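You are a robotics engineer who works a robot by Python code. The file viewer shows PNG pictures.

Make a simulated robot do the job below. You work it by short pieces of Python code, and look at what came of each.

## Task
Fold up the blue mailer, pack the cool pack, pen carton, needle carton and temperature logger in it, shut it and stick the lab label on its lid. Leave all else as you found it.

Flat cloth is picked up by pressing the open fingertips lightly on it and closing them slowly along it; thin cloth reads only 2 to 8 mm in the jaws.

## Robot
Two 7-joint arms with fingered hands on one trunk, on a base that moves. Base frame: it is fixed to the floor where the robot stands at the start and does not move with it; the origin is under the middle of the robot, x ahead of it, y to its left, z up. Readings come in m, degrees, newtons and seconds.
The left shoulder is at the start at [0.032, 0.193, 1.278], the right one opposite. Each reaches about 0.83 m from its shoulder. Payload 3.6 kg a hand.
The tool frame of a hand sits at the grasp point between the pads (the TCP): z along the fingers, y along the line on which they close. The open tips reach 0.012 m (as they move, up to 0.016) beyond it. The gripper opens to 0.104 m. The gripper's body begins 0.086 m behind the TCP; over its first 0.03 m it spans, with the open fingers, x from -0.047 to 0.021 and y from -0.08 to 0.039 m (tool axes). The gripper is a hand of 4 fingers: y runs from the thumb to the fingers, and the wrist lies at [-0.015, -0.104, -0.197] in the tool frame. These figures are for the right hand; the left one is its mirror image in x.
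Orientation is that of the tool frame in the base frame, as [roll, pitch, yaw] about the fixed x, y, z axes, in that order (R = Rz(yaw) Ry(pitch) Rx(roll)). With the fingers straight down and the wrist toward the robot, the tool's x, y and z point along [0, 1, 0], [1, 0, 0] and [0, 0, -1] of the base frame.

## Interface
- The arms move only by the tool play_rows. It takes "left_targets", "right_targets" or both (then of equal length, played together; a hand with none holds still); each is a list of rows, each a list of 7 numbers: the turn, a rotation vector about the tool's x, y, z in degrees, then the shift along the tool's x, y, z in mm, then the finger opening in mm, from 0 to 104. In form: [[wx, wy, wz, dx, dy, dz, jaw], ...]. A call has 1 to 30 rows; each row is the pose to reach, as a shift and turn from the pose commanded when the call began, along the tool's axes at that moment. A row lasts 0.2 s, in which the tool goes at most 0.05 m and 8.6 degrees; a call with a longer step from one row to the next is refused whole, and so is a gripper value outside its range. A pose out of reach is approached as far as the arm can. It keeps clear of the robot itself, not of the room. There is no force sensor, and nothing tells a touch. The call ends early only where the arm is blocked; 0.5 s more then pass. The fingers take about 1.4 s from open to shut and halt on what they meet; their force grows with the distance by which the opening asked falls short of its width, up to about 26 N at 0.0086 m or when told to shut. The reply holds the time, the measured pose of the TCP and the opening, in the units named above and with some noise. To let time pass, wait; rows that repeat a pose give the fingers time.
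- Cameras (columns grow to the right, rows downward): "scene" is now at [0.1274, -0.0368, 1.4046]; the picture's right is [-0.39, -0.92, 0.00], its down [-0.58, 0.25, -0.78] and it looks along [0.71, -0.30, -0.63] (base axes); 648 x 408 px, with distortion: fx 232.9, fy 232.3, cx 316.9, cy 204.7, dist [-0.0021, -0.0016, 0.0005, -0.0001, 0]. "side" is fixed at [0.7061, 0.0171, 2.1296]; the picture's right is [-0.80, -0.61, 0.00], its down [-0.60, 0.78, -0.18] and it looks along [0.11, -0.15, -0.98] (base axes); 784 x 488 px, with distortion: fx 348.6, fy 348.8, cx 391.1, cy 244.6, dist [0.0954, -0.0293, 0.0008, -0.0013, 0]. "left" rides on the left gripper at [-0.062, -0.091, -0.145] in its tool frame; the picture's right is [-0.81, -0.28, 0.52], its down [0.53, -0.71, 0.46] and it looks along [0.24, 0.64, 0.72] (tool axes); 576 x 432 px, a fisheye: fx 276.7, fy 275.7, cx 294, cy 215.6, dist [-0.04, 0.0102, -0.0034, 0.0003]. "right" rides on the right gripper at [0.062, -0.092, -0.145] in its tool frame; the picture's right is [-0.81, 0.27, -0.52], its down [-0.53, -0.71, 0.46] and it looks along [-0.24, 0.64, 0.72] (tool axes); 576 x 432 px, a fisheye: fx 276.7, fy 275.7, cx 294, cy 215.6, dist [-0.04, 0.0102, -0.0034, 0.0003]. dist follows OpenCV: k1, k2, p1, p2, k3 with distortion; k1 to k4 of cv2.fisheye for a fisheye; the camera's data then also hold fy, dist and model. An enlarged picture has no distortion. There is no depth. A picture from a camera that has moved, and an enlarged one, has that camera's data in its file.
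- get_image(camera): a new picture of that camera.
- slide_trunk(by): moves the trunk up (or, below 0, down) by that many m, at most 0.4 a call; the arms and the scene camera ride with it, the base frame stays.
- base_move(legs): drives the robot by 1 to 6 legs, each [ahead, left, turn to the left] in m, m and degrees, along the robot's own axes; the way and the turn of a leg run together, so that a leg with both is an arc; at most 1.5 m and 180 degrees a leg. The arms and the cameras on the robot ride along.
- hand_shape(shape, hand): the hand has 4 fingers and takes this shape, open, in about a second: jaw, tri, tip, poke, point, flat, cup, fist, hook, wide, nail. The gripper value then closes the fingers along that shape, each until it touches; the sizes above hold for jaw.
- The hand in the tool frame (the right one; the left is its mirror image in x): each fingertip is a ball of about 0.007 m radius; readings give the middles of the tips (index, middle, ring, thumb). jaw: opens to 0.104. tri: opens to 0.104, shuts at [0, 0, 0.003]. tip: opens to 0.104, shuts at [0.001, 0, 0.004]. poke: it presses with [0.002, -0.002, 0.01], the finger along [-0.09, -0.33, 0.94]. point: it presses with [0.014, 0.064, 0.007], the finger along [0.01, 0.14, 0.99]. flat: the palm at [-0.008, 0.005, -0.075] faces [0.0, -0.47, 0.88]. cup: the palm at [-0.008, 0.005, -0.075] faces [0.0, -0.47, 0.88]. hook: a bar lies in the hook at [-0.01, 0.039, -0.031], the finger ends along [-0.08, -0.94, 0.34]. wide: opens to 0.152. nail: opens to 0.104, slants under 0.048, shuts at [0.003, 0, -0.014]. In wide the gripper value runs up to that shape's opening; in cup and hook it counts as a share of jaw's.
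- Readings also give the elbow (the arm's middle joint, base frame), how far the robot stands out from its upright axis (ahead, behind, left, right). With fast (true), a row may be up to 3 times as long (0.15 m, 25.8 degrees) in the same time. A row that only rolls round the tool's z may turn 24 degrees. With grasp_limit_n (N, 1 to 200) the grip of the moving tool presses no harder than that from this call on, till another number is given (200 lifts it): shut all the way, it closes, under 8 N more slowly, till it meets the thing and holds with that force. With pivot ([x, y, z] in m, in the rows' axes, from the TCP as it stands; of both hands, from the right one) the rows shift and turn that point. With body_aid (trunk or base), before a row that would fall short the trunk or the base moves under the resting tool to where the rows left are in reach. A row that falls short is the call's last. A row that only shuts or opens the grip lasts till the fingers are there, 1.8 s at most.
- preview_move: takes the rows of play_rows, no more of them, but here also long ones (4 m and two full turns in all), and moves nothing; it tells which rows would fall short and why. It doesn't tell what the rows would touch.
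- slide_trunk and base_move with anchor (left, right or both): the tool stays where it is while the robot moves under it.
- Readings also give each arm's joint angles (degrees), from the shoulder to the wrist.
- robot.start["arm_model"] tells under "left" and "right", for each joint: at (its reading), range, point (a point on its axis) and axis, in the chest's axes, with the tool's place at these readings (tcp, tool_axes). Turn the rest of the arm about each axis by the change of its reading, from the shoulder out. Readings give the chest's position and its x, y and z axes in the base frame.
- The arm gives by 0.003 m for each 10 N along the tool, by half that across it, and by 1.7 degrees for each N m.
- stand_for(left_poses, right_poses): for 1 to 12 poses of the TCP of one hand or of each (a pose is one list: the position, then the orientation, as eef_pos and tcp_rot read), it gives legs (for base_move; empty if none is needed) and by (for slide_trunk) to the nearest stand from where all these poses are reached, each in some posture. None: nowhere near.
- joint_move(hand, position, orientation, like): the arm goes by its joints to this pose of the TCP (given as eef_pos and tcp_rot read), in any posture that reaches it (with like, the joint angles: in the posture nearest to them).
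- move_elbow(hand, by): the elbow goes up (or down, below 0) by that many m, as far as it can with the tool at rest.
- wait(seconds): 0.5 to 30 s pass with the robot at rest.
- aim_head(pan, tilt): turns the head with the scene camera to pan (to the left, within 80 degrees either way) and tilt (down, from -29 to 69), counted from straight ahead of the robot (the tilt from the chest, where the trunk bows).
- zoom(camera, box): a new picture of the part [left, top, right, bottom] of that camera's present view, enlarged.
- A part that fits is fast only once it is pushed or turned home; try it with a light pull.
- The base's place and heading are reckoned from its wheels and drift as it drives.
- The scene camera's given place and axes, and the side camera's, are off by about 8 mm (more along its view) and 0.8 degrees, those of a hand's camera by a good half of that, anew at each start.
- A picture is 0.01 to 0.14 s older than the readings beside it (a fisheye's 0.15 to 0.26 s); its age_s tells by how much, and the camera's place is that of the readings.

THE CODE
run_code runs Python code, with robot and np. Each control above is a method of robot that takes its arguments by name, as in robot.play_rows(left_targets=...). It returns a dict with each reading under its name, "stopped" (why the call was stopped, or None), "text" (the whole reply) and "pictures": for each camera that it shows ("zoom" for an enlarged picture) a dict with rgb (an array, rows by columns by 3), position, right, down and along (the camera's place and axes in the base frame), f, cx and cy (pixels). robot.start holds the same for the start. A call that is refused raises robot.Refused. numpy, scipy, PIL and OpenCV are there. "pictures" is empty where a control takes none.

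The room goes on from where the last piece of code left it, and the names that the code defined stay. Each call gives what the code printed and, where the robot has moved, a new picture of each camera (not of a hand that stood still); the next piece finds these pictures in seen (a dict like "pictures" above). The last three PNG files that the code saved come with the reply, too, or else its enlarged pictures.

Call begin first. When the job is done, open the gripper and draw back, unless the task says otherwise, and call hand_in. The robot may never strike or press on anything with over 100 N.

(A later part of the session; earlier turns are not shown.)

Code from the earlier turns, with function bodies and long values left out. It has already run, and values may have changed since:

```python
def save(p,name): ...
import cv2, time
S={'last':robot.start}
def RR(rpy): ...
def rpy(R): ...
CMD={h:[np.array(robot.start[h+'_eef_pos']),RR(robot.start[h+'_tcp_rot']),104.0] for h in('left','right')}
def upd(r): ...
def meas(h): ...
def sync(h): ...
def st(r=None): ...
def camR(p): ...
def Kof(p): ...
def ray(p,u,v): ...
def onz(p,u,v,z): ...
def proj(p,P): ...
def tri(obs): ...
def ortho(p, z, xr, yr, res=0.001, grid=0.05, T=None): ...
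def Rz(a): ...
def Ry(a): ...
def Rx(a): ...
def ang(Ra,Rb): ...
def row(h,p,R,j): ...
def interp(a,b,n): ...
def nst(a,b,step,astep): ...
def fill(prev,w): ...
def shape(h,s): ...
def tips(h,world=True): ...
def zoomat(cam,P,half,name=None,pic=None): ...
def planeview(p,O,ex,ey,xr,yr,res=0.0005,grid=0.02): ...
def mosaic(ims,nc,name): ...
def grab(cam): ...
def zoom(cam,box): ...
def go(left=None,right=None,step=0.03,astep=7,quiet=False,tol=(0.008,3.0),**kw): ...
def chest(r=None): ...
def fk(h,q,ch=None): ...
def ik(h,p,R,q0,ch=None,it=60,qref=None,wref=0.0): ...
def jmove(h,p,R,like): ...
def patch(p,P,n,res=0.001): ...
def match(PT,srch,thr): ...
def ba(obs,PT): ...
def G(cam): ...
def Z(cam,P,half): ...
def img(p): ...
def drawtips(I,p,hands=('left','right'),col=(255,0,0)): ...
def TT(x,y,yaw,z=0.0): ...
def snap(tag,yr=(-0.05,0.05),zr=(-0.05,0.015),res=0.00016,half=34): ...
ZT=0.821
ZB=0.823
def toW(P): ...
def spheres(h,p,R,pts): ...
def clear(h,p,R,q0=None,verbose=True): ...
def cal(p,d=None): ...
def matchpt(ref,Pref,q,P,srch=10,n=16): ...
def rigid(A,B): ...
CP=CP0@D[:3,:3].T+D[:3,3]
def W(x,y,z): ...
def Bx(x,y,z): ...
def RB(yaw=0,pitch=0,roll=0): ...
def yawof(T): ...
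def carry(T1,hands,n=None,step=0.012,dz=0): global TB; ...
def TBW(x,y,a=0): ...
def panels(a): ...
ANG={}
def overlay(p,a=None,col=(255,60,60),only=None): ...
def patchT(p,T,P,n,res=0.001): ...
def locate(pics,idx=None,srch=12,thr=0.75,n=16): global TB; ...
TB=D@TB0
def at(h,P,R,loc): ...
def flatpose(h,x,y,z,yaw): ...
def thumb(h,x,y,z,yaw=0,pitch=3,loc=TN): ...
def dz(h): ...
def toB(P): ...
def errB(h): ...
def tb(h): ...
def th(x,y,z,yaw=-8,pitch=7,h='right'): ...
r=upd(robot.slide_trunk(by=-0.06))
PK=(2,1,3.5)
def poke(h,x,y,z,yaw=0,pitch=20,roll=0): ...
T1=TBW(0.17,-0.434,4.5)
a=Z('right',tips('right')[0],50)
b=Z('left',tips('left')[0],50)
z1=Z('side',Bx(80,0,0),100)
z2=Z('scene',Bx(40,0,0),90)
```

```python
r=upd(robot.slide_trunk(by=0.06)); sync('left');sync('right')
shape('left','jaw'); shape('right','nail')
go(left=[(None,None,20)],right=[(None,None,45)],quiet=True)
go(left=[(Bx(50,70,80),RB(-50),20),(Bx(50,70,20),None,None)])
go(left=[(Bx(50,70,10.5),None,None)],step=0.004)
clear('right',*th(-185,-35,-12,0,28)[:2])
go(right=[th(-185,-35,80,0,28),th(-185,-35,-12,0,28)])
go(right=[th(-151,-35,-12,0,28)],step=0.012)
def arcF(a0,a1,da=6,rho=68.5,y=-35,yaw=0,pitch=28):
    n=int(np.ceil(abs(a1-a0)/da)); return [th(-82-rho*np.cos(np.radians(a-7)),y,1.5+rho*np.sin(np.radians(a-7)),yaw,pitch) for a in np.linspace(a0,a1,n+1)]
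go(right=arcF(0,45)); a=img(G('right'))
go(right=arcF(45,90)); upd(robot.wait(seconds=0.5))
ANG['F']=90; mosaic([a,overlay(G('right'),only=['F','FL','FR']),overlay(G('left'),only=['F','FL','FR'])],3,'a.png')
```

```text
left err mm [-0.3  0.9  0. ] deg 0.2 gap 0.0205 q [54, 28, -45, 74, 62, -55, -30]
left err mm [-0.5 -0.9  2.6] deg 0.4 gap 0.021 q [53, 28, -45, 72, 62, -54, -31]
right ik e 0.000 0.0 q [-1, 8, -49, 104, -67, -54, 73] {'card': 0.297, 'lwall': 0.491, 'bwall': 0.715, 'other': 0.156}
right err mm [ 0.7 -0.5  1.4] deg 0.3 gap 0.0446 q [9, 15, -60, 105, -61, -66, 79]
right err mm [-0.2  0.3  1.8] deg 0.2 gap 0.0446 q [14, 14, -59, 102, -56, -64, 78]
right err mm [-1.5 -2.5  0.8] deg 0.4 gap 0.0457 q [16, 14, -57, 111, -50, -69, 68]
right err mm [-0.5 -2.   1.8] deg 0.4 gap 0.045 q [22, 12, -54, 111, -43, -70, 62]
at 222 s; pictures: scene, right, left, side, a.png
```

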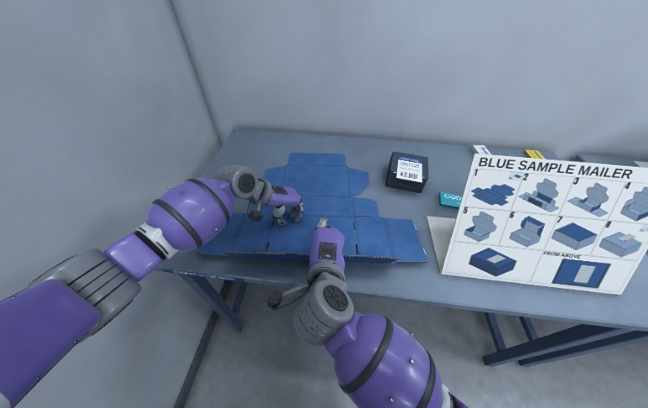

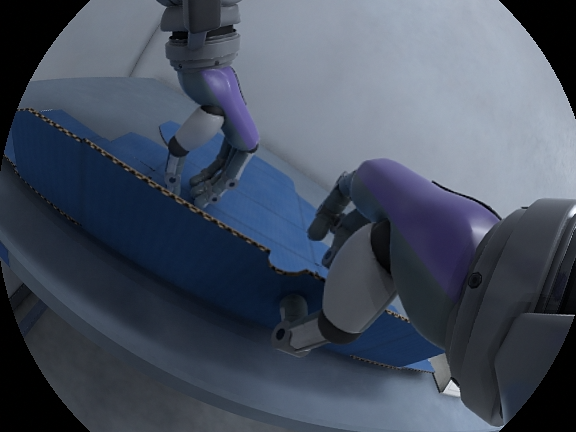

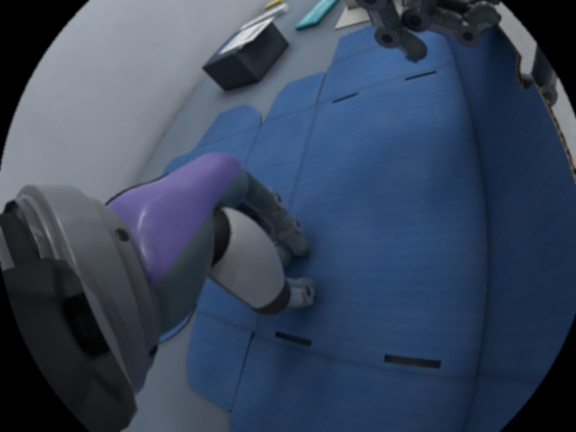

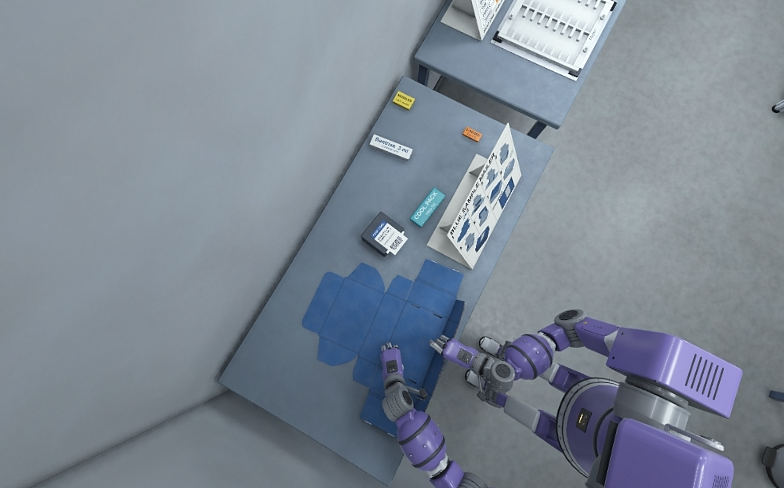

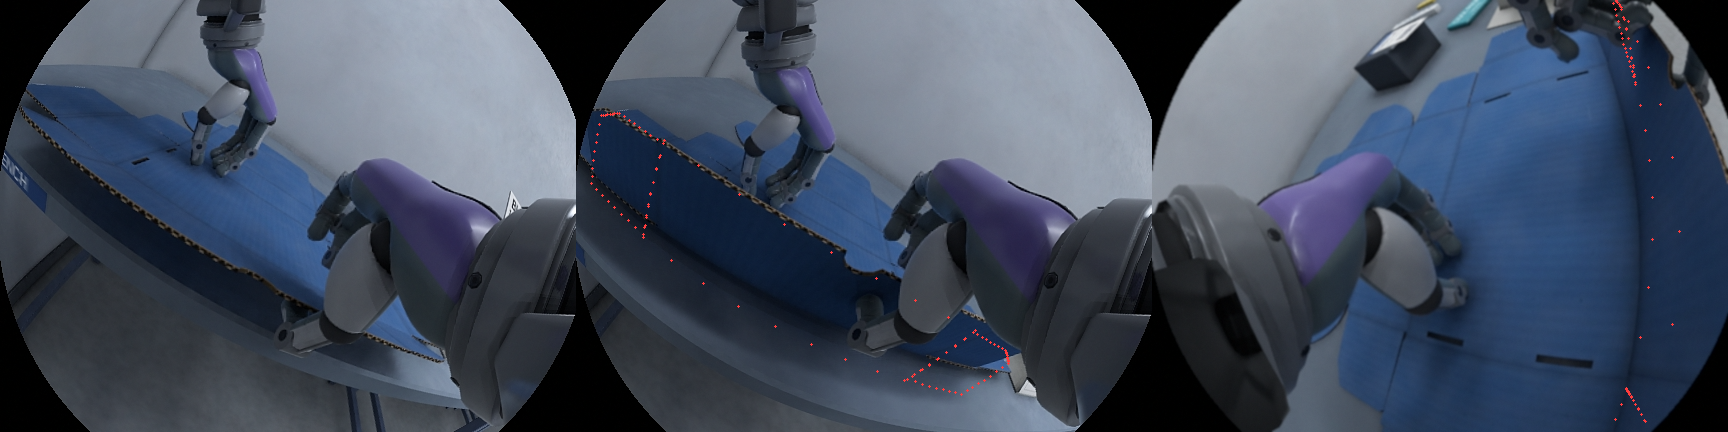

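```python
a=Z('side',Bx(0,0,0),70); overlay(a).save('b.png')
go(right=arcF(90,50)+[th(-165,-35,45,0,28),th(-185,-35,110,0,28),(Bx(-130,-170,150),RB(15,15),None)])
go(left=[(Bx(50,70,50),None,None),(Bx(0,200,160),RB(-20,10),None)])
FLATIDX=[0,1,2,3,4,5,6,7,12,13,14,15,16,17,18,19,20,22,24,26,28,29]
z1=Z('side',Bx(60,0,0),95);z2=Z('scene',Bx(40,0,0),90); locate([z1],FLATIDX,srch=40); locate([z1,z2],FLATIDX,srch=8)
def fitangle(key,panel,vi,obs,rng=(-20,181)):
    best=None
    for a in np.arange(*rng,0.5):
        A=dict(ANG); A[key]=a; P=Bx(*panels(A)[0][panel][vi]); e=sum(np.sum((proj(p,P)[0]-[u,v])**2) for p,u,v in obs)
        if best is None or e<best[0]: best=(e,a)
    return best[1],np.sqrt(best[0])
ANG['F']=60; mosaic([overlay(z1),overlay(z2)],2,'a.png')
```

```text
right OFF mm [-11.5079  41.8851 -12.6   ] deg 6.4
stopped: None
time_s: 226.2
left_eef_pos: [0.598, 0.1416, 0.8347]
left_tcp_rot: [-179.9, -0.1, 49.2]
left_finger_gap: 0.0205
left_shape: jaw
left_fingertips: [[-0.0062, 0.0166, 0.004], [0.0115, 0.0173, 0.0032], [0.0274, 0.0171, -0.0004], [0.0004, -0.0186, 0.0027]]
left_joint angles: [53.3, 27.6, -45.2, 72.4, 61.8, -54.6, -30.8]
left_elbow: [0.2455, 0.2812, 1.0659]
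right_eef_pos: [0.4484, -0.0821, 0.9584]
right_tcp_rot: [160.7, 0.2, 109.5]
right_finger_gap: 0.0453
right_shape: nail
right_fingertips: [[0.0006, 0.0302, -0.0148], [-0.0087, -0.0042, -0.0467], [-0.0251, -0.0075, -0.0554], [0.0001, -0.0299, -0.0153]]
right_joint angles: [14.6, 32.7, -44.3, 143.8, -17.7, -79.0, 46.6]
right_elbow: [0.2073, -0.4054, 1.0027]
right hand out of reach, approached as far as the arm can: row 17 (row 17: joint 4 at its end (1 is at the shoulder); short by 0.018 m and 3.0 degrees)
right joints allow a turn about the tool's z of: [50.0, 0.0]
trunk travel left (down, up): [-0.5, 0.036]
robot x, y, heading: [0.0901, -0.0751, 11.5]
stands out: [0.604, 0.26, 0.397, 0.419]
chest position: [0.102, -0.0746, 1.2836]
chest axes: [[0.9463, 0.19, -0.2618], [-0.1969, 0.9804, -0.0002], [0.2566, 0.0517, 0.9651]]
head pan, tilt: [5.0, 47.9]
Traceback (most recent call last):
  File "code36", line 3, in <module>
    go(right=arcF(90,50)+[th(-165,-35,45,0,28),th(-185,-35,110,0,28),(Bx(-130,-170,150),RB(15,15),None)])
    ~~^^^^^^^^^^^^^^^^^^^^^^^^^^^^^^^^^^^^^^^^^^^^^^^^^^^^^^^^^^^^^^^^^^^^^^^^^^^^^^^^^^^^^^^^^^^^^^^^^^^
  File "code12", line 25, in go
    raise RuntimeError('move fell short')
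RuntimeError: move fell short
at 226 s; pictures: scene, right, left, side, b.png
```

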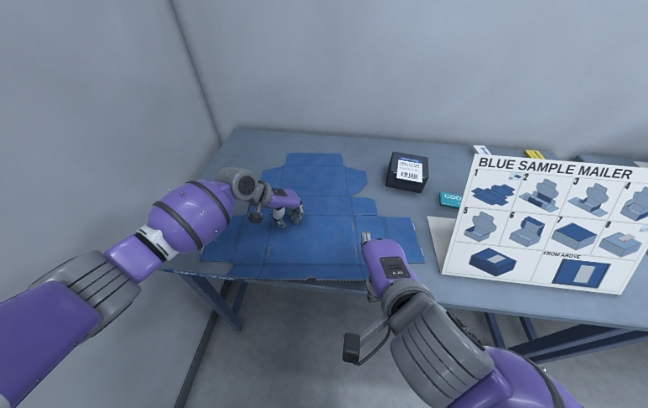

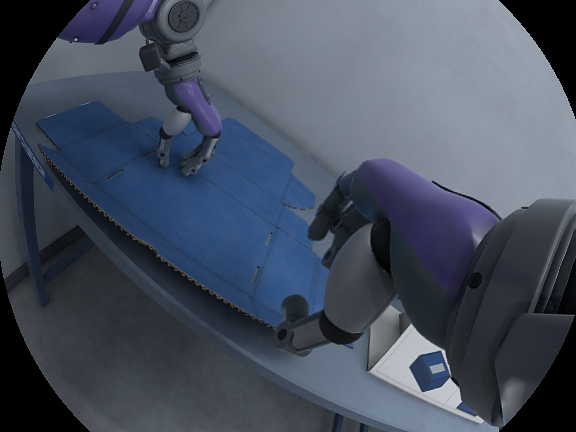

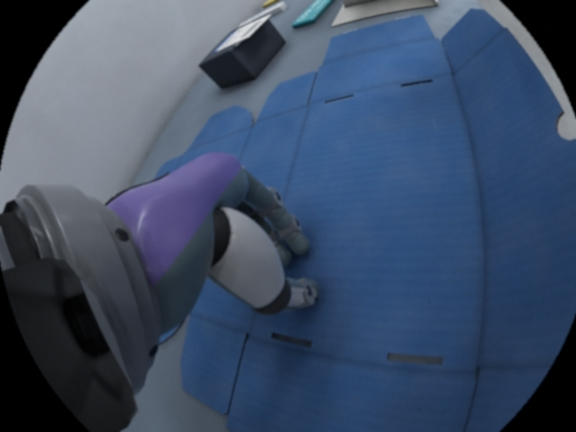

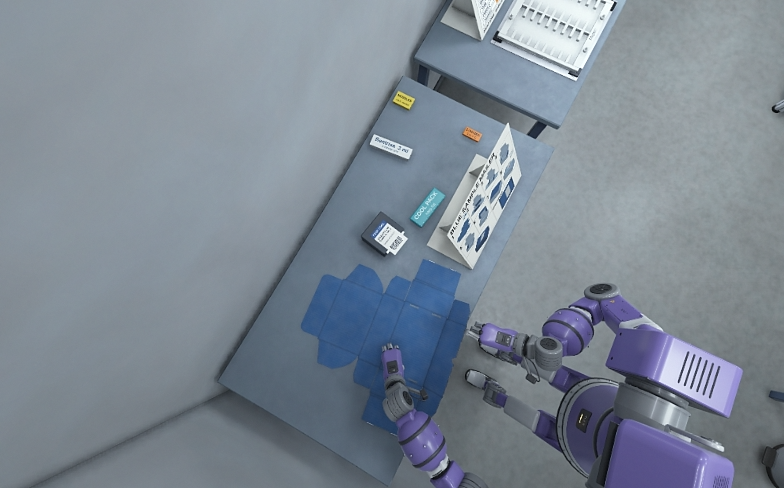

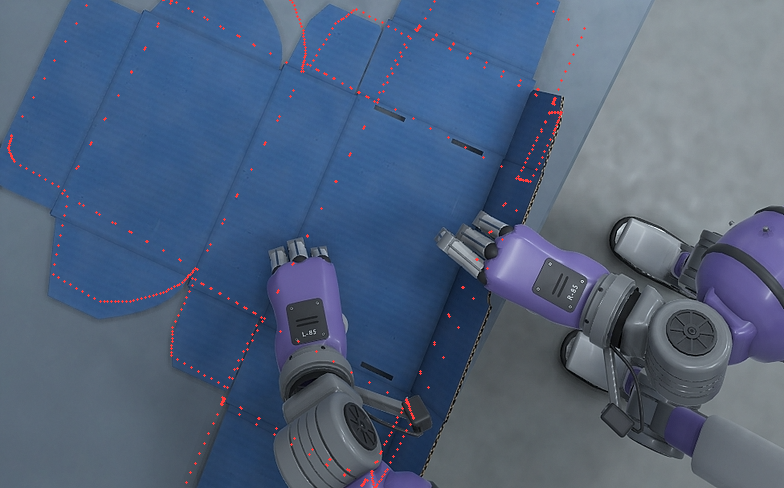

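```python
go(right=[(Bx(-60,-200,140),RB(10,5),None)])
go(left=[(Bx(50,70,50),None,None),(Bx(10,220,160),RB(-15,5),None)])
FLATIDX=[0,1,2,3,4,5,6,7,12,13,14,15,16,17,18,19,20,22,24,26,28,29]
z1=Z('side',Bx(60,0,0),95);z2=Z('scene',Bx(20,0,0),75); locate([z1],FLATIDX,srch=40); locate([z1,z2],FLATIDX,srch=8)
def fitangle(key,panel,vi,obs,rng=(-20,181)):
    best=None
    for a in np.arange(*rng,0.5):
        A=dict(ANG); A[key]=a; P=Bx(*panels(A)[0][panel][vi]); e=sum(np.sum((proj(p,P)[0]-[u,v])**2) for p,u,v in obs)
        if best is None or e<best[0]: best=(e,a)
    return best[1],np.sqrt(best[0])
ANG['F']=35; mosaic([overlay(z1),overlay(z2)],2,'a.png')
```

```text
right err mm [-0.4  0.2  0.4] deg 0.5 gap 0.0453 q [30, 40, -30, 131, 20, -83, 39]
left err mm [-0.8 -0.3  1.1] deg 0.4 gap 0.0209 q [40, 55, -26, 109, 50, -62, 15]
n 17 shift [12.9301 -3.1662] turn 6.31 res 0.61 W [ 0.1355 -0.4311] yaw 6.28
n 33 shift [-0.234   0.0707] turn 0.10 res 0.32 W [ 0.1352 -0.431 ] yaw 6.38
at 230 s; pictures: scene, right, left, side, a.png
```

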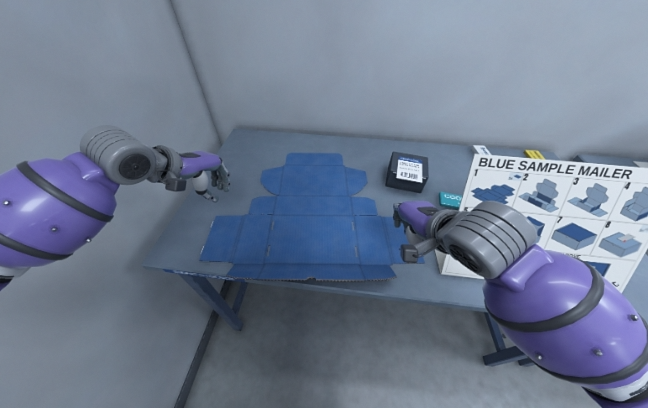

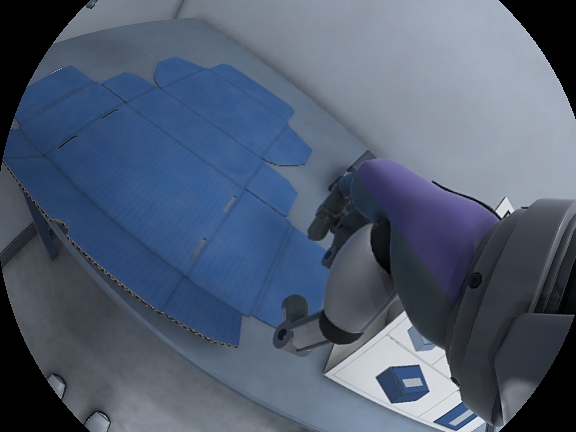

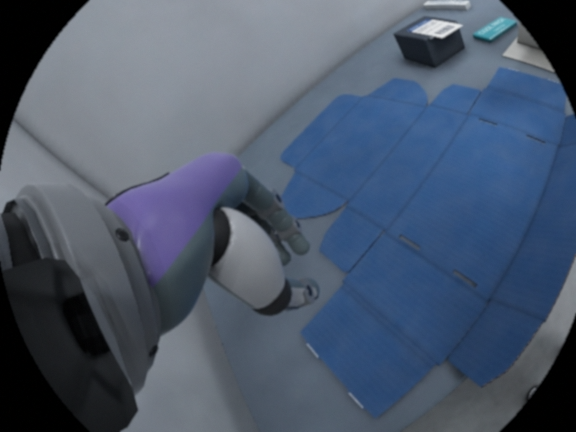

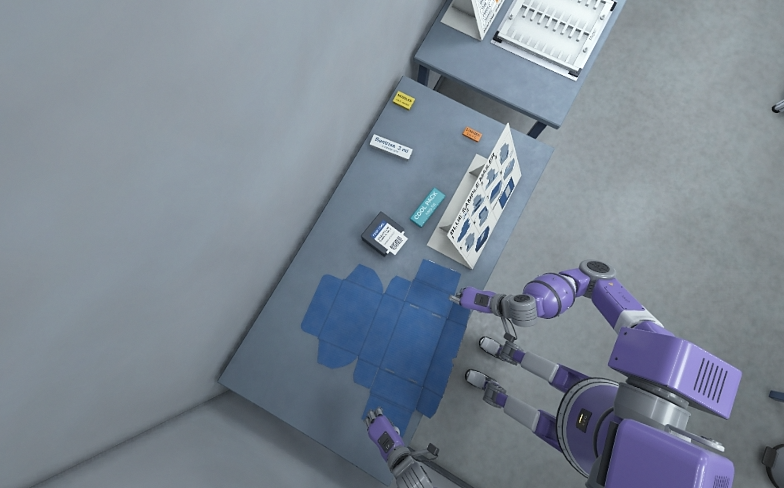

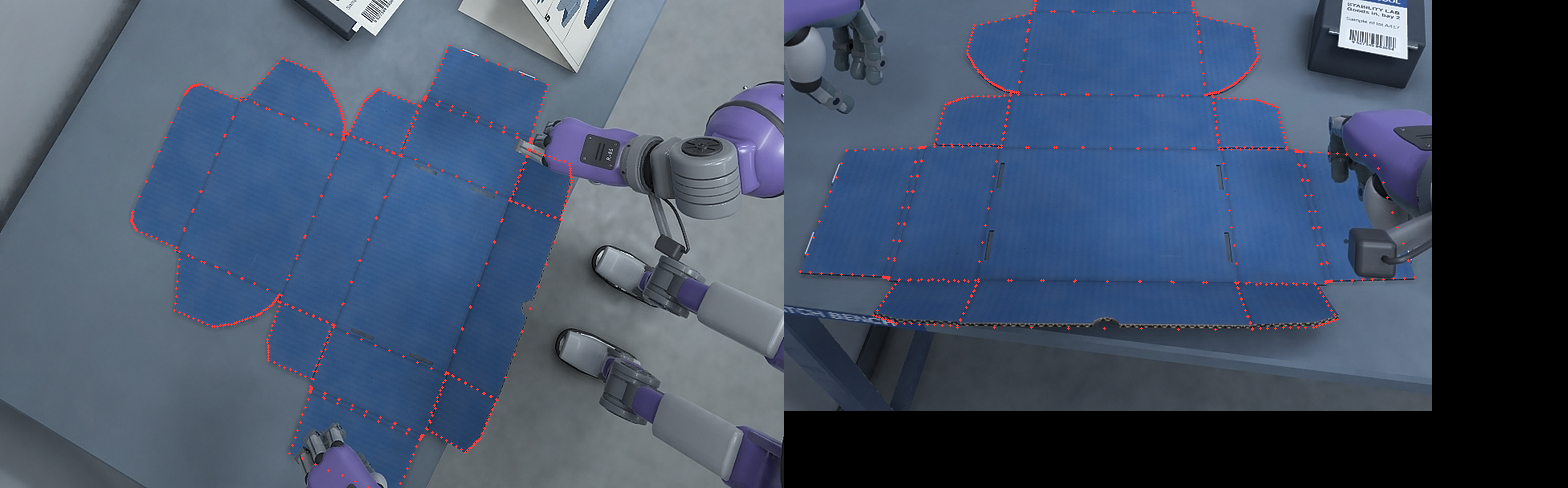

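```python
from scipy.spatial import cKDTree
CURL=[[(-11,33,-90),(-10,31,-33),(-9,2,-33),(-9,-4,-47)],[(-29,33,-88),(-27,30,-38),(-26,1,-40),(-25,-7,-55)]]
def skel(shape,g):
    TB_=(5,-28,-100)
    if shape in('jaw','tip'):
        t=min(max(g,0),104)/104; L=lambda a,b:tuple(np.array(a)*(1-t)+np.array(b)*t)
        f=[[(8,33,-88),L((7,28,-42),(7,50,-43)),L((6,20,-16),(6,58,-17)),L((6,7,4),(6,59,3))],
           [(-11,33,-90),L((-11,42,-37),(-11,66,-48)),L((-11,27,-11),(-11,67,-18)),L((-11,7,4),(-11,59,4))],
           [(-29,33,-88),L((-28,36,-42),(-28,58,-46)),L((-28,25,-15),(-28,63,-20)),L((-27,8,0),(-28,60,0))]]
        if shape=='tip': f=f[:1]+CURL
        t_=[TB_,L((2,-39,-55),(2,-44,-55)),L((0,-24,-23),(0,-57,-24)),L((0,-8,3),(0,-60,2))]
    elif shape=='nail':
        d=(45-g)/2; f=[[(8,33,-88),(5,58-0.6*d,-47),(3,45-d,-19),(1,30-d,-13.5)]]+CURL; t_=[TB_,(8,-43+0.2*d,-55),(-4,-54+d,-22),(1,-30.5+d,-15.5)]
    elif shape=='poke': f=[[(8,33,-88),(5,28,-41),(3,14,-14),(2,1,3.5)]]+CURL; t_=[TB_,(5,-47,-58),(5,-24,-32),(6,-3,-41)]
    elif shape=='point': f=[[(8,33,-88),(12,54,-43),(13,61,-17),(14,63,0)]]+CURL; t_=[(10,-25,-100),(15,-13,-67),(18,12,-35),(18,31,-27)]
    elif shape=='hook':
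        f=[[(8,33,-88),(8,62,-48),(8,49,-22),(8,33,-16.5)],[(-11,33,-90),(-11,68,-46),(-10,52,-16),(-10,36.5,-11)],[(-29,33,-88),(-28,62,-48),(-28,47,-22),(-28,31,-16)]]; t_=[(15,-25,-100),(35,2,-82),(45,32,-62),(50,48,-41)]
    elif shape=='flat':
        f=[[(8,33,-88),(10,68,-58),(11,87,-40),(12,96,-24)],[(-11,33,-90),(-11,74,-60),(-11,96,-37),(-11,106,-19)],[(-29,33,-88),(-31,69,-58),(-32,88,-40),(-33,98,-24)]]; t_=[(15,-25,-100),(28,5,-80),(36,36,-63),(40,56,-47)]
    P=[];r=[];nm=[]
    for k,ch in enumerate(f+[t_]):
        ch=np.array(ch,float); name=['idx','mid','ring','thb'][k]
        for s in range(3):
            for u in np.linspace(0,1,5)[:-1]:
                P.append(ch[s]*(1-u)+ch[s+1]*u); r.append(13 if(k==3 and s==0) else 7.5); nm.append(name+str(s))
        P.append(ch[3]); r.append(7); nm.append(name+'tip')
    for y,z,rr in((25,-93,14),(5,-101,17),(-15,-112,20),(-38,-125,24)):
        for x in(-45+rr,-12,20-rr): P.append((x,y,z)); r.append(rr); nm.append('palm')
    P+=[(-14,-62,-143),(-15,-82,-168),(66,-100,-155),(35,-92,-160)]; r+=[35,38,22,12]; nm+=['ring0','wrist','cam','cam']
    return np.array(P,float),np.array(r,float),nm
def body(h,p,R,shape=None,g=None,q0=None):
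    shape=shape or S['last'][h+'_shape']; g=CMD[h][2] if g is None else g
    P,r,nm=skel(shape,g); P=(P*[1 if h=='right' else -1,1,1]*0.001)@R.T+p
    q,e,ea,pts=ik(h,np.array(p,float),R,S['last'][h+'_joint angles'] if q0 is None else q0)
    c,rr=spheres(h,np.array(p,float),R,pts)
    return np.vstack([P,c[:9]]),np.r_[r*0.001,rr[:9]],nm+['upper']*4+['fore']*4+['wrist'],q,e+ea/300
def polydist(poly,P):
    o=poly[0]; e1=poly[1]-o; e1=e1/np.linalg.norm(e1); n=np.cross(e1,poly[-1]-o); n/=np.linalg.norm(n); e2=np.cross(n,e1)
    c=np.stack([(poly-o)@e1,(poly-o)@e2],1).astype(np.float32); Q=P-o
    d2=np.array([max(0,-cv2.pointPolygonTest(c,(float(a),float(b)),True)) for a,b in zip(Q@e1,Q@e2)])
    return np.hypot(d2,Q@n)
def check(L=None,R_=None,a=None,thr=8,M=None,tag='',shapes=(None,None),q0=(None,None)):
    B={}; out=[]; qs=[None,None]
    for i,(h,w) in enumerate((('left',L),('right',R_))):
        w=fill(tuple(CMD[h]),w) if w is not None else tuple(CMD[h])
        B[h]=body(h,w[0],w[1],shapes[i],w[2],q0[i]); qs[i]=B[h][3]
    pn=panels(ANG if a is None else a)[0]
    if M is not None: pn={k:v@M[:3,:3].T+M[:3,3] for k,v in pn.items()}
    for h,w in(('left',L),('right',R_)):
        if w is None: continue
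        P,r,nm,q,e=B[h]; Pb=toB(P); s='%s q=%s'%(h[0].upper(),q.round().astype(int).tolist())
        if e>0.002: s+=' IKFAIL %.3f'%e
        for k,poly in pn.items():
            d=polydist(poly,Pb)-r*1000-1; hit={}
            for j in np.where(d<thr)[0]: hit[nm[j]]=min(hit.get(nm[j],99),d[j])
            if hit: s+=' |'+k+':'+','.join('%s %d'%(n,round(v)) for n,v in sorted(hit.items(),key=lambda x:x[1])[:3])
        w_=toW(P); on=w_[:,0]>-r; d=np.where(on,P[:,2]-ZT-r,1)*1000
        if d.min()<thr: s+=' |table:%s %d'%(nm[d.argmin()],d.min())
        d=np.linalg.norm(P[:,None]-CP,axis=2).min(1)-r
        if d.min()<0.04: s+=' |CARD %s %d'%(nm[d.argmin()],d.min()*1000)
        d=0.115-w_[:,1]-r
        if d.min()<0.04: s+=' |LWALL %s %d'%(nm[d.argmin()],d.min()*1000)
        d=0.68-w_[:,0]-r
        if d.min()<0.04: s+=' |BWALL %s %d'%(nm[d.argmin()],d.min()*1000)
        out.append(s)
    d=np.linalg.norm(B['left'][0][:,None]-B['right'][0],axis=2)-B['left'][1][:,None]-B['right'][1]; i,j=np.unravel_index(d.argmin(),d.shape)
    if d.min()<0.04: out.append('hands: L%s-R%s %d'%(B['left'][2][i],B['right'][2][j],d.min()*1000))
    print(tag,'; '.join(out)); return qs
ANG['F']=38
AL=(Bx(28,40,10),RB(-60),80)
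for a in(38,70,100,130):
    check(AL,arcF(a,a+1,y=-45)[0],dict(F=a),tag=a)
check(AL,th(-175,-45,30,0,28))
```

```text
38 L q=[53, 27, -49, 74, 62, -54, -30] |base:midtip -4,idxtip -4,thbtip -3 |B:ringtip 2,ring2 5 |table:midtip 0; R q=[12, 17, -49, 113, -44, -57, 61] |F:thbtip 2,thb2 6
70 L q=[53, 27, -49, 74, 62, -54, -30] |base:midtip -4,idxtip -4,thbtip -3 |B:ringtip 2,ring2 5 |table:midtip 0; R q=[18, 17, -49, 114, -38, -60, 58] |F:thbtip 1,thb2 7
100 L q=[53, 27, -49, 74, 62, -54, -30] |base:midtip -4,idxtip -4,thbtip -3 |B:ringtip 2,ring2 5 |table:midtip 0; R q=[23, 15, -48, 110, -34, -60, 56] |F:thbtip 1,thb2 6
130 L q=[53, 27, -49, 74, 62, -54, -30] |base:midtip -4,idxtip -4,thbtip -3 |B:ringtip 2,ring2 5 |table:midtip 0; R q=[27, 13, -46, 102, -32, -56, 56] |F:thbtip 1,thb2 4; hands: Lidx0-Ridx2 37
 L q=[53, 27, -49, 74, 62, -54, -30] |base:midtip -4,idxtip -4,thbtip -3 |B:ringtip 2,ring2 5 |table:midtip 0; R q=[6, 19, -50, 116, -50, -56, 64] |F:mid1 3,mid2 3
at 230 s; pictures: none, as the robot has not moved
```

```python
go(left=[(Bx(28,60,150),RB(-60),80),(Bx(28,40,22),None,None)])
go(left=[(Bx(28,40,9),None,None)],step=0.005)
go(right=[th(-170,-45,110,0,28),th(-183,-45,60,0,28),th(-183,-45,38,0,28),th(-148,-45,37,0,28)],step=0.02)
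go(right=arcF(38,125,y=-45)); upd(robot.wait(seconds=0.5))
ANG['F']=125; z1=Z('side',Bx(40,0,0),80); locate([z1],FLATIDX,srch=20); a=overlay(G('left'),only=['F','base']); b=overlay(G('right'),only=['F','FL','FR'])
go(right=arcF(125,70,y=-45)); go(right=[th(-125,-45,70,0,28),th(-125,-45,115,0,28),(Bx(-60,-200,150),RB(10,5),None)])
ANG['F']=90; z1=Z('side',Bx(0,0,0),60); mosaic([a,b,overlay(G('left'),only=['F','base']),overlay(G('right'),only=['F','FL','FR']),overlay(z1).resize((576,359))],3,'a.png')
```

```text
left err mm [-1.   0.2  1.1] deg 0.2 gap 0.079 q [52, 27, -46, 77, 60, -57, -29]
left err mm [ 0.3 -1.1  4.1] deg 0.4 gap 0.0783 q [52, 26, -46, 75, 60, -55, -30]
right err mm [-1.3 -0.  -0.2] deg 0.2 gap 0.0453 q [15, 21, -54, 114, -44, -60, 65]
right err mm [-1.2 -0.2  0.4] deg 0.2 gap 0.0448 q [28, 16, -50, 104, -31, -58, 58]
locate failed 1
right err mm [-1.   0.4  1.5] deg 0.2 gap 0.0451 q [20, 19, -52, 114, -37, -63, 60]
right err mm [ 0.6 -0.5 -0.1] deg 0.4 gap 0.0451 q [37, 43, -31, 124, 30, -76, 32]
at 246 s; pictures: scene, right, left, side, a.png
```

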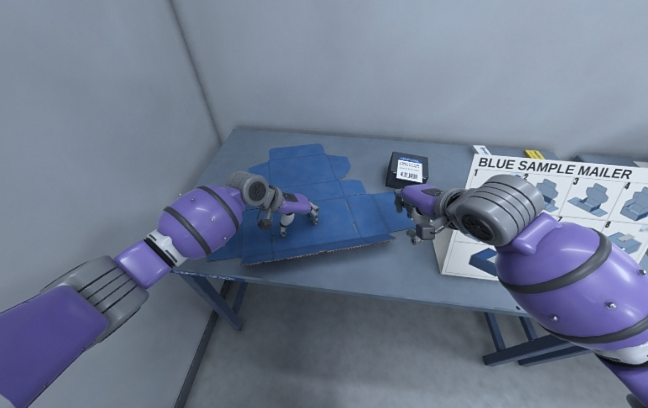

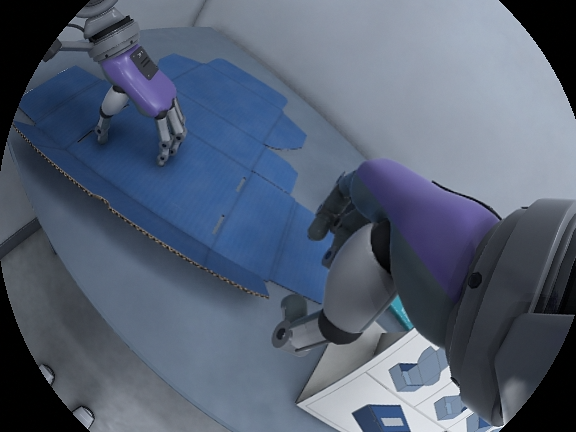

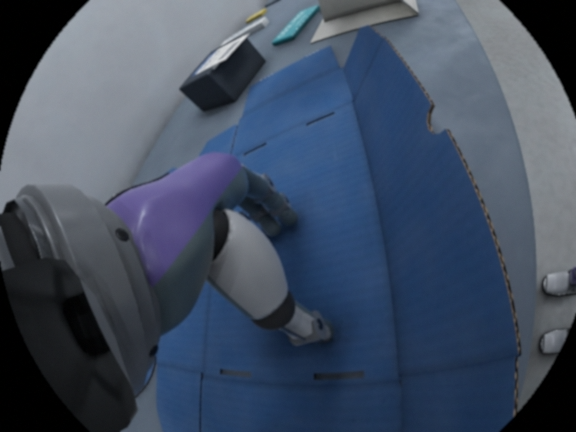

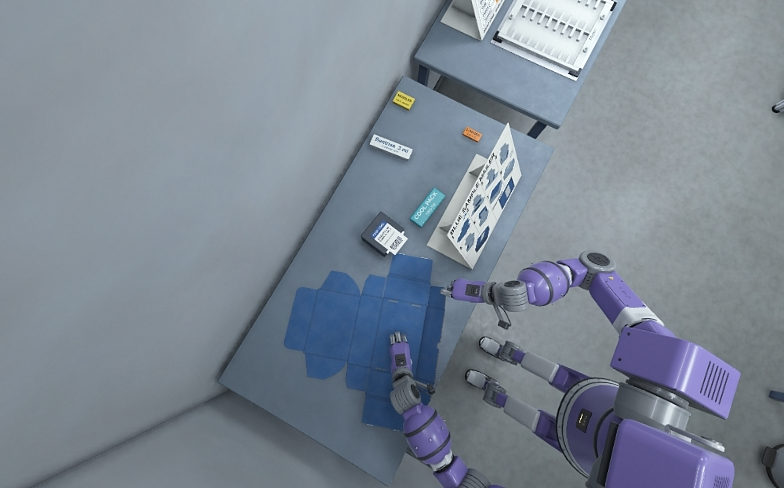

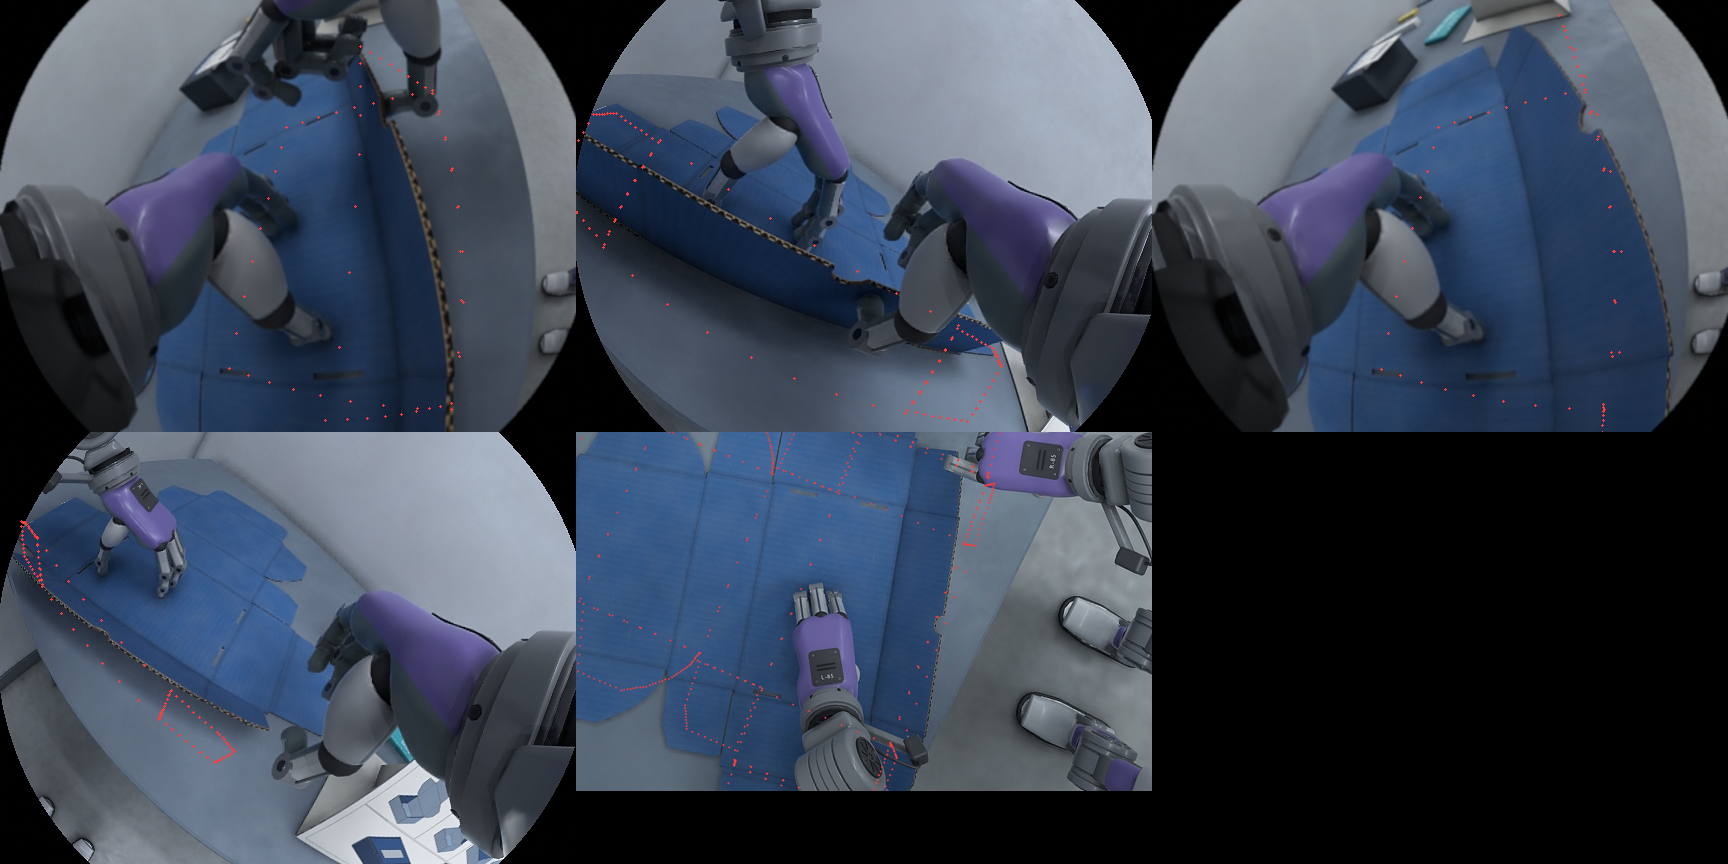

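```python
go(left=[(CMD['left'][0]+[0,0,0.05],None,None),(Bx(10,220,160),RB(-15,5),None)])
def blue(p):
    im=p['rgb'].astype(np.float32); return np.clip(((im[...,2]-im[...,0])/(im[...,2]+im[...,0]+10)-0.2)/0.08,0,1)
z1=Z('side',Bx(80,0,0),110)
A=[onz(z1,*uv,ZB) for uv in[(0,0)]]
TB=TB@TT(0.04,-0.012,15)
overlay(z1,dict(F=45)).save('a.png')
locate([z1],FLATIDX,srch=35); locate([z1],FLATIDX,srch=10)
z2=Z('scene',Bx(20,0,0),75); locate([z1,z2],FLATIDX,srch=6)
ANG['F']=45; mosaic([overlay(z1),overlay(z2)],2,'a.png')
```

```text
left err mm [2.4 0.9 2.8] deg 0.4 gap 0.0796 q [38, 54, -24, 114, 43, -66, 25]
n 18 shift [18.4763  7.8523] turn -3.51 res 0.36 W [ 0.1907 -0.4245] yaw 17.87
n 18 shift [0.0641 0.1199] turn -0.10 res 0.26 W [ 0.1907 -0.4243] yaw 17.78
n 32 shift [-0.2073 -0.0863] turn 0.01 res 0.19 W [ 0.1905 -0.4245] yaw 17.78
at 248 s; pictures: scene, left, side, a.png
```

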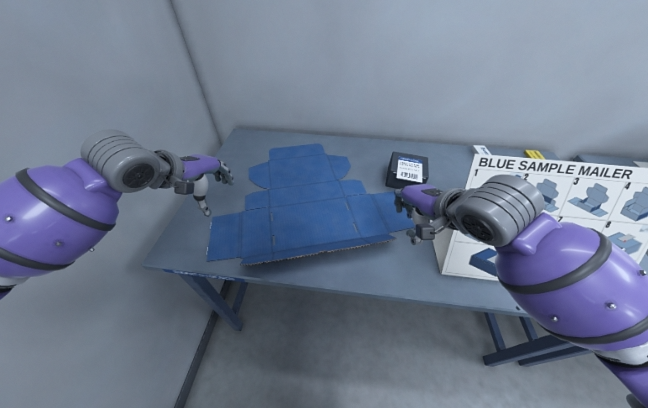

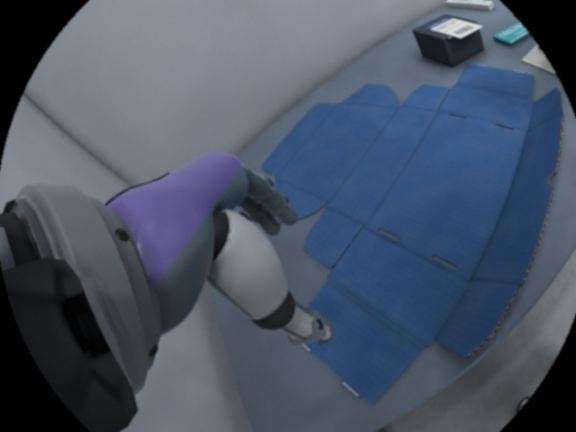

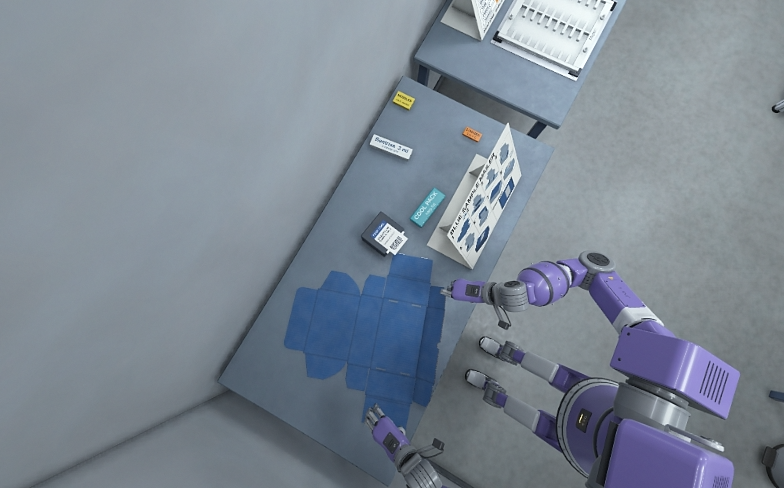

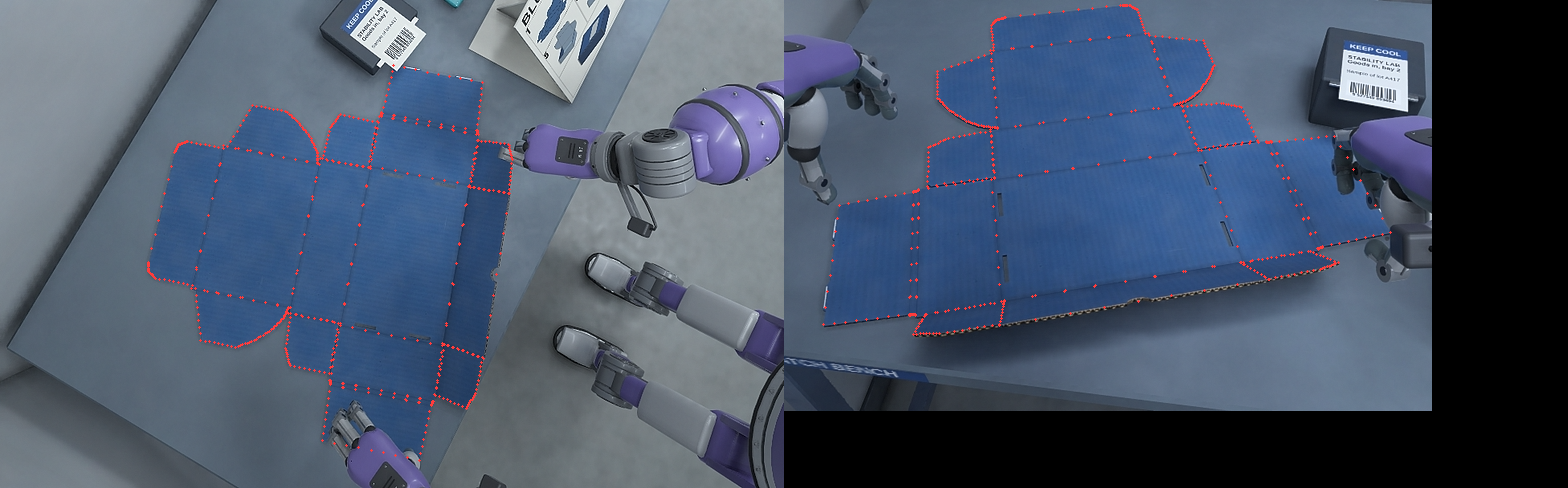

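```python
shape('right','jaw'); go(right=[(None,None,40)],quiet=True)
def pinchF(r,y,a=None,pitch=None,g=None):
    a=ANG['F'] if a is None else a; pitch=90-a if pitch is None else pitch
    return (Bx(-82-r*np.cos(np.radians(a)),y,1.5+r*np.sin(np.radians(a))),RB(0,pitch),g)
check(R_=pinchF(120,-50,g=40)); check(R_=pinchF(62,-50,g=40))
go(right=[(Bx(-130,-70,160),RB(0,30),40),pinchF(120,-50)])
go(right=[pinchF(62,-50)],step=0.015)
go(right=[(None,None,0)],grasp_limit_n=15)
carry(TBW(0.155,-0.42,4),('right',))
z1=Z('side',Bx(80,0,0),110); locate([z1],FLATIDX,srch=25); overlay(z1).save('a.png'); print(toB(meas('right')[0]))
```

```text
R q=[-3, 17, -28, 118, -48, -20, 54]
 R q=[2, 8, -23, 104, -50, -11, 53]
right err mm [-0.4 -1.1  0.2] deg 0.2 gap 0.0384 q [-1, 20, -31, 118, -52, -24, 61]
right err mm [-0.4  0.8  0.2] deg 0.1 gap 0.0384 q [4, 12, -27, 104, -59, -14, 64]
right err mm [-0.9  0.7 -0. ] deg 0.2 gap 0.0001 q [4, 12, -27, 104, -58, -14, 64]
right err mm [-1.6  0.   0.2] deg 0.0 gap 0.0001 q [3, 11, -46, 105, -81, -45, 84]
n 14 shift [ 3.0327 -8.7665] turn -3.70 res 0.34 W [ 0.1586 -0.4285] yaw 0.30
[[-127.5352  -49.1771   45.5   ]]
at 258 s; pictures: scene, right, side, a.png
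```

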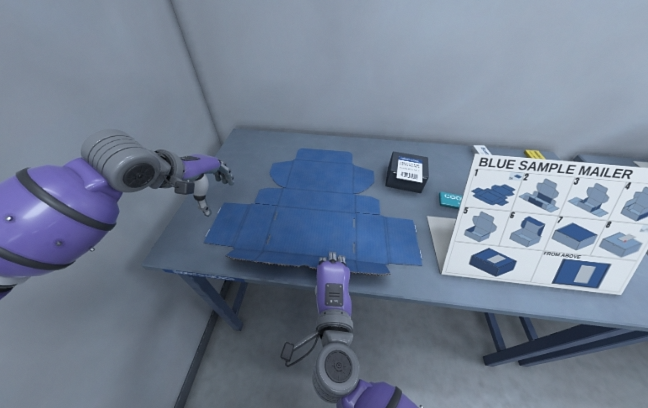

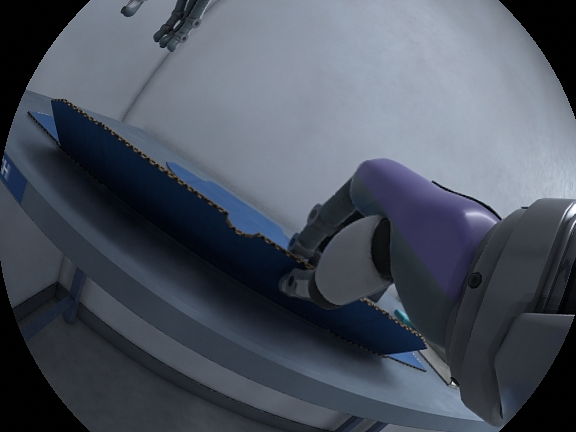

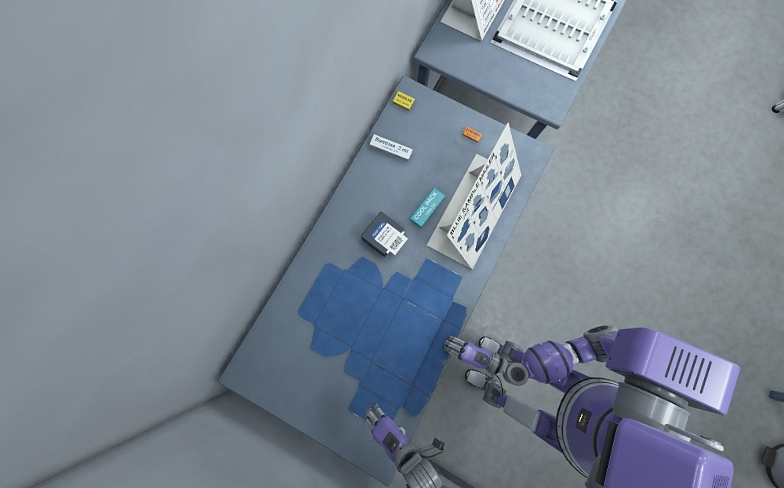

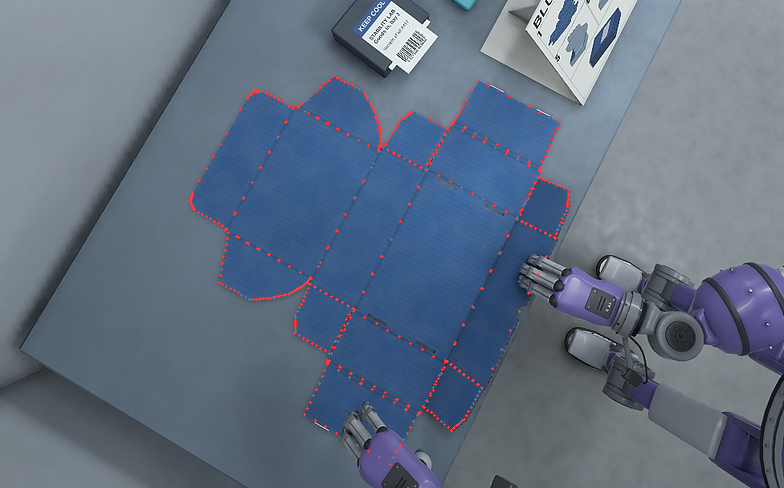

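```python
go(right=[(None,None,40)],quiet=True); go(right=[pinchF(115,-50),(Bx(-110,-90,150),RB(0,25),None)])
shape('right','nail'); go(right=[(None,None,45)],quiet=True)
z1=Z('side',Bx(80,0,0),110); locate([z1],FLATIDX,srch=15)
AL=(Bx(35,20,6),RB(-70),100)
for y in(-25,-35):
  for a in(90,130,140):
    check(AL,arcF(a,a+1,y=y,rho=70,pitch=32)[0],dict(F=a),tag=a,thr=3)
```

```text
right err mm [-1.1 -0.9  1.5] deg 0.2 gap 0.0396 q [20, 15, -44, 132, -31, -81, 44]
n 20 shift [-0.047  -0.8629] turn -0.05 res 0.13 W [ 0.1586 -0.4294] yaw 0.25
90 L q=[64, 16, -51, 49, 77, -59, -60] |base:idxtip -8,midtip -8,thbtip -7 |B:ringtip -4,ring2 0 |table:midtip -4; R q=[22, 7, -49, 104, -47, -62, 61] |F:thbtip 1
130 L q=[64, 16, -51, 49, 77, -59, -60] |base:idxtip -8,midtip -8,thbtip -7 |B:ringtip -4,ring2 0 |table:midtip -4; R q=[28, 5, -46, 95, -44, -57, 62] |F:thbtip 1; hands: Lpalm-Ridx2 4
140 L q=[64, 16, -51, 49, 77, -59, -60] |base:idxtip -8,midtip -8,thbtip -7 |B:ringtip -4,ring2 0 |table:midtip -4; R q=[29, 5, -46, 92, -45, -55, 64] |F:thbtip 1,thb2 3; hands: Lpalm-Ridx2 -1
90 L q=[64, 16, -51, 49, 77, -59, -60] |base:idxtip -8,midtip -8,thbtip -7 |B:ringtip -4,ring2 0 |table:midtip -4; R q=[22, 8, -48, 105, -46, -61, 61] |F:thbtip 1
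130 L q=[64, 16, -51, 49, 77, -59, -60] |base:idxtip -8,midtip -8,thbtip -7 |B:ringtip -4,ring2 0 |table:midtip -4; R q=[27, 6, -45, 96, -43, -57, 62] |F:thbtip 1; hands: Lpalm-Ridx2 12
140 L q=[64, 16, -51, 49, 77, -59, -60] |base:idxtip -8,midtip -8,thbtip -7 |B:ringtip -4,ring2 0 |table:midtip -4; R q=[28, 6, -45, 93, -44, -55, 63] |F:thbtip 1,thb2 3; hands: Lidx0-Ridx2 7
at 265 s; pictures: scene, right, side, 441_zoom.png
```

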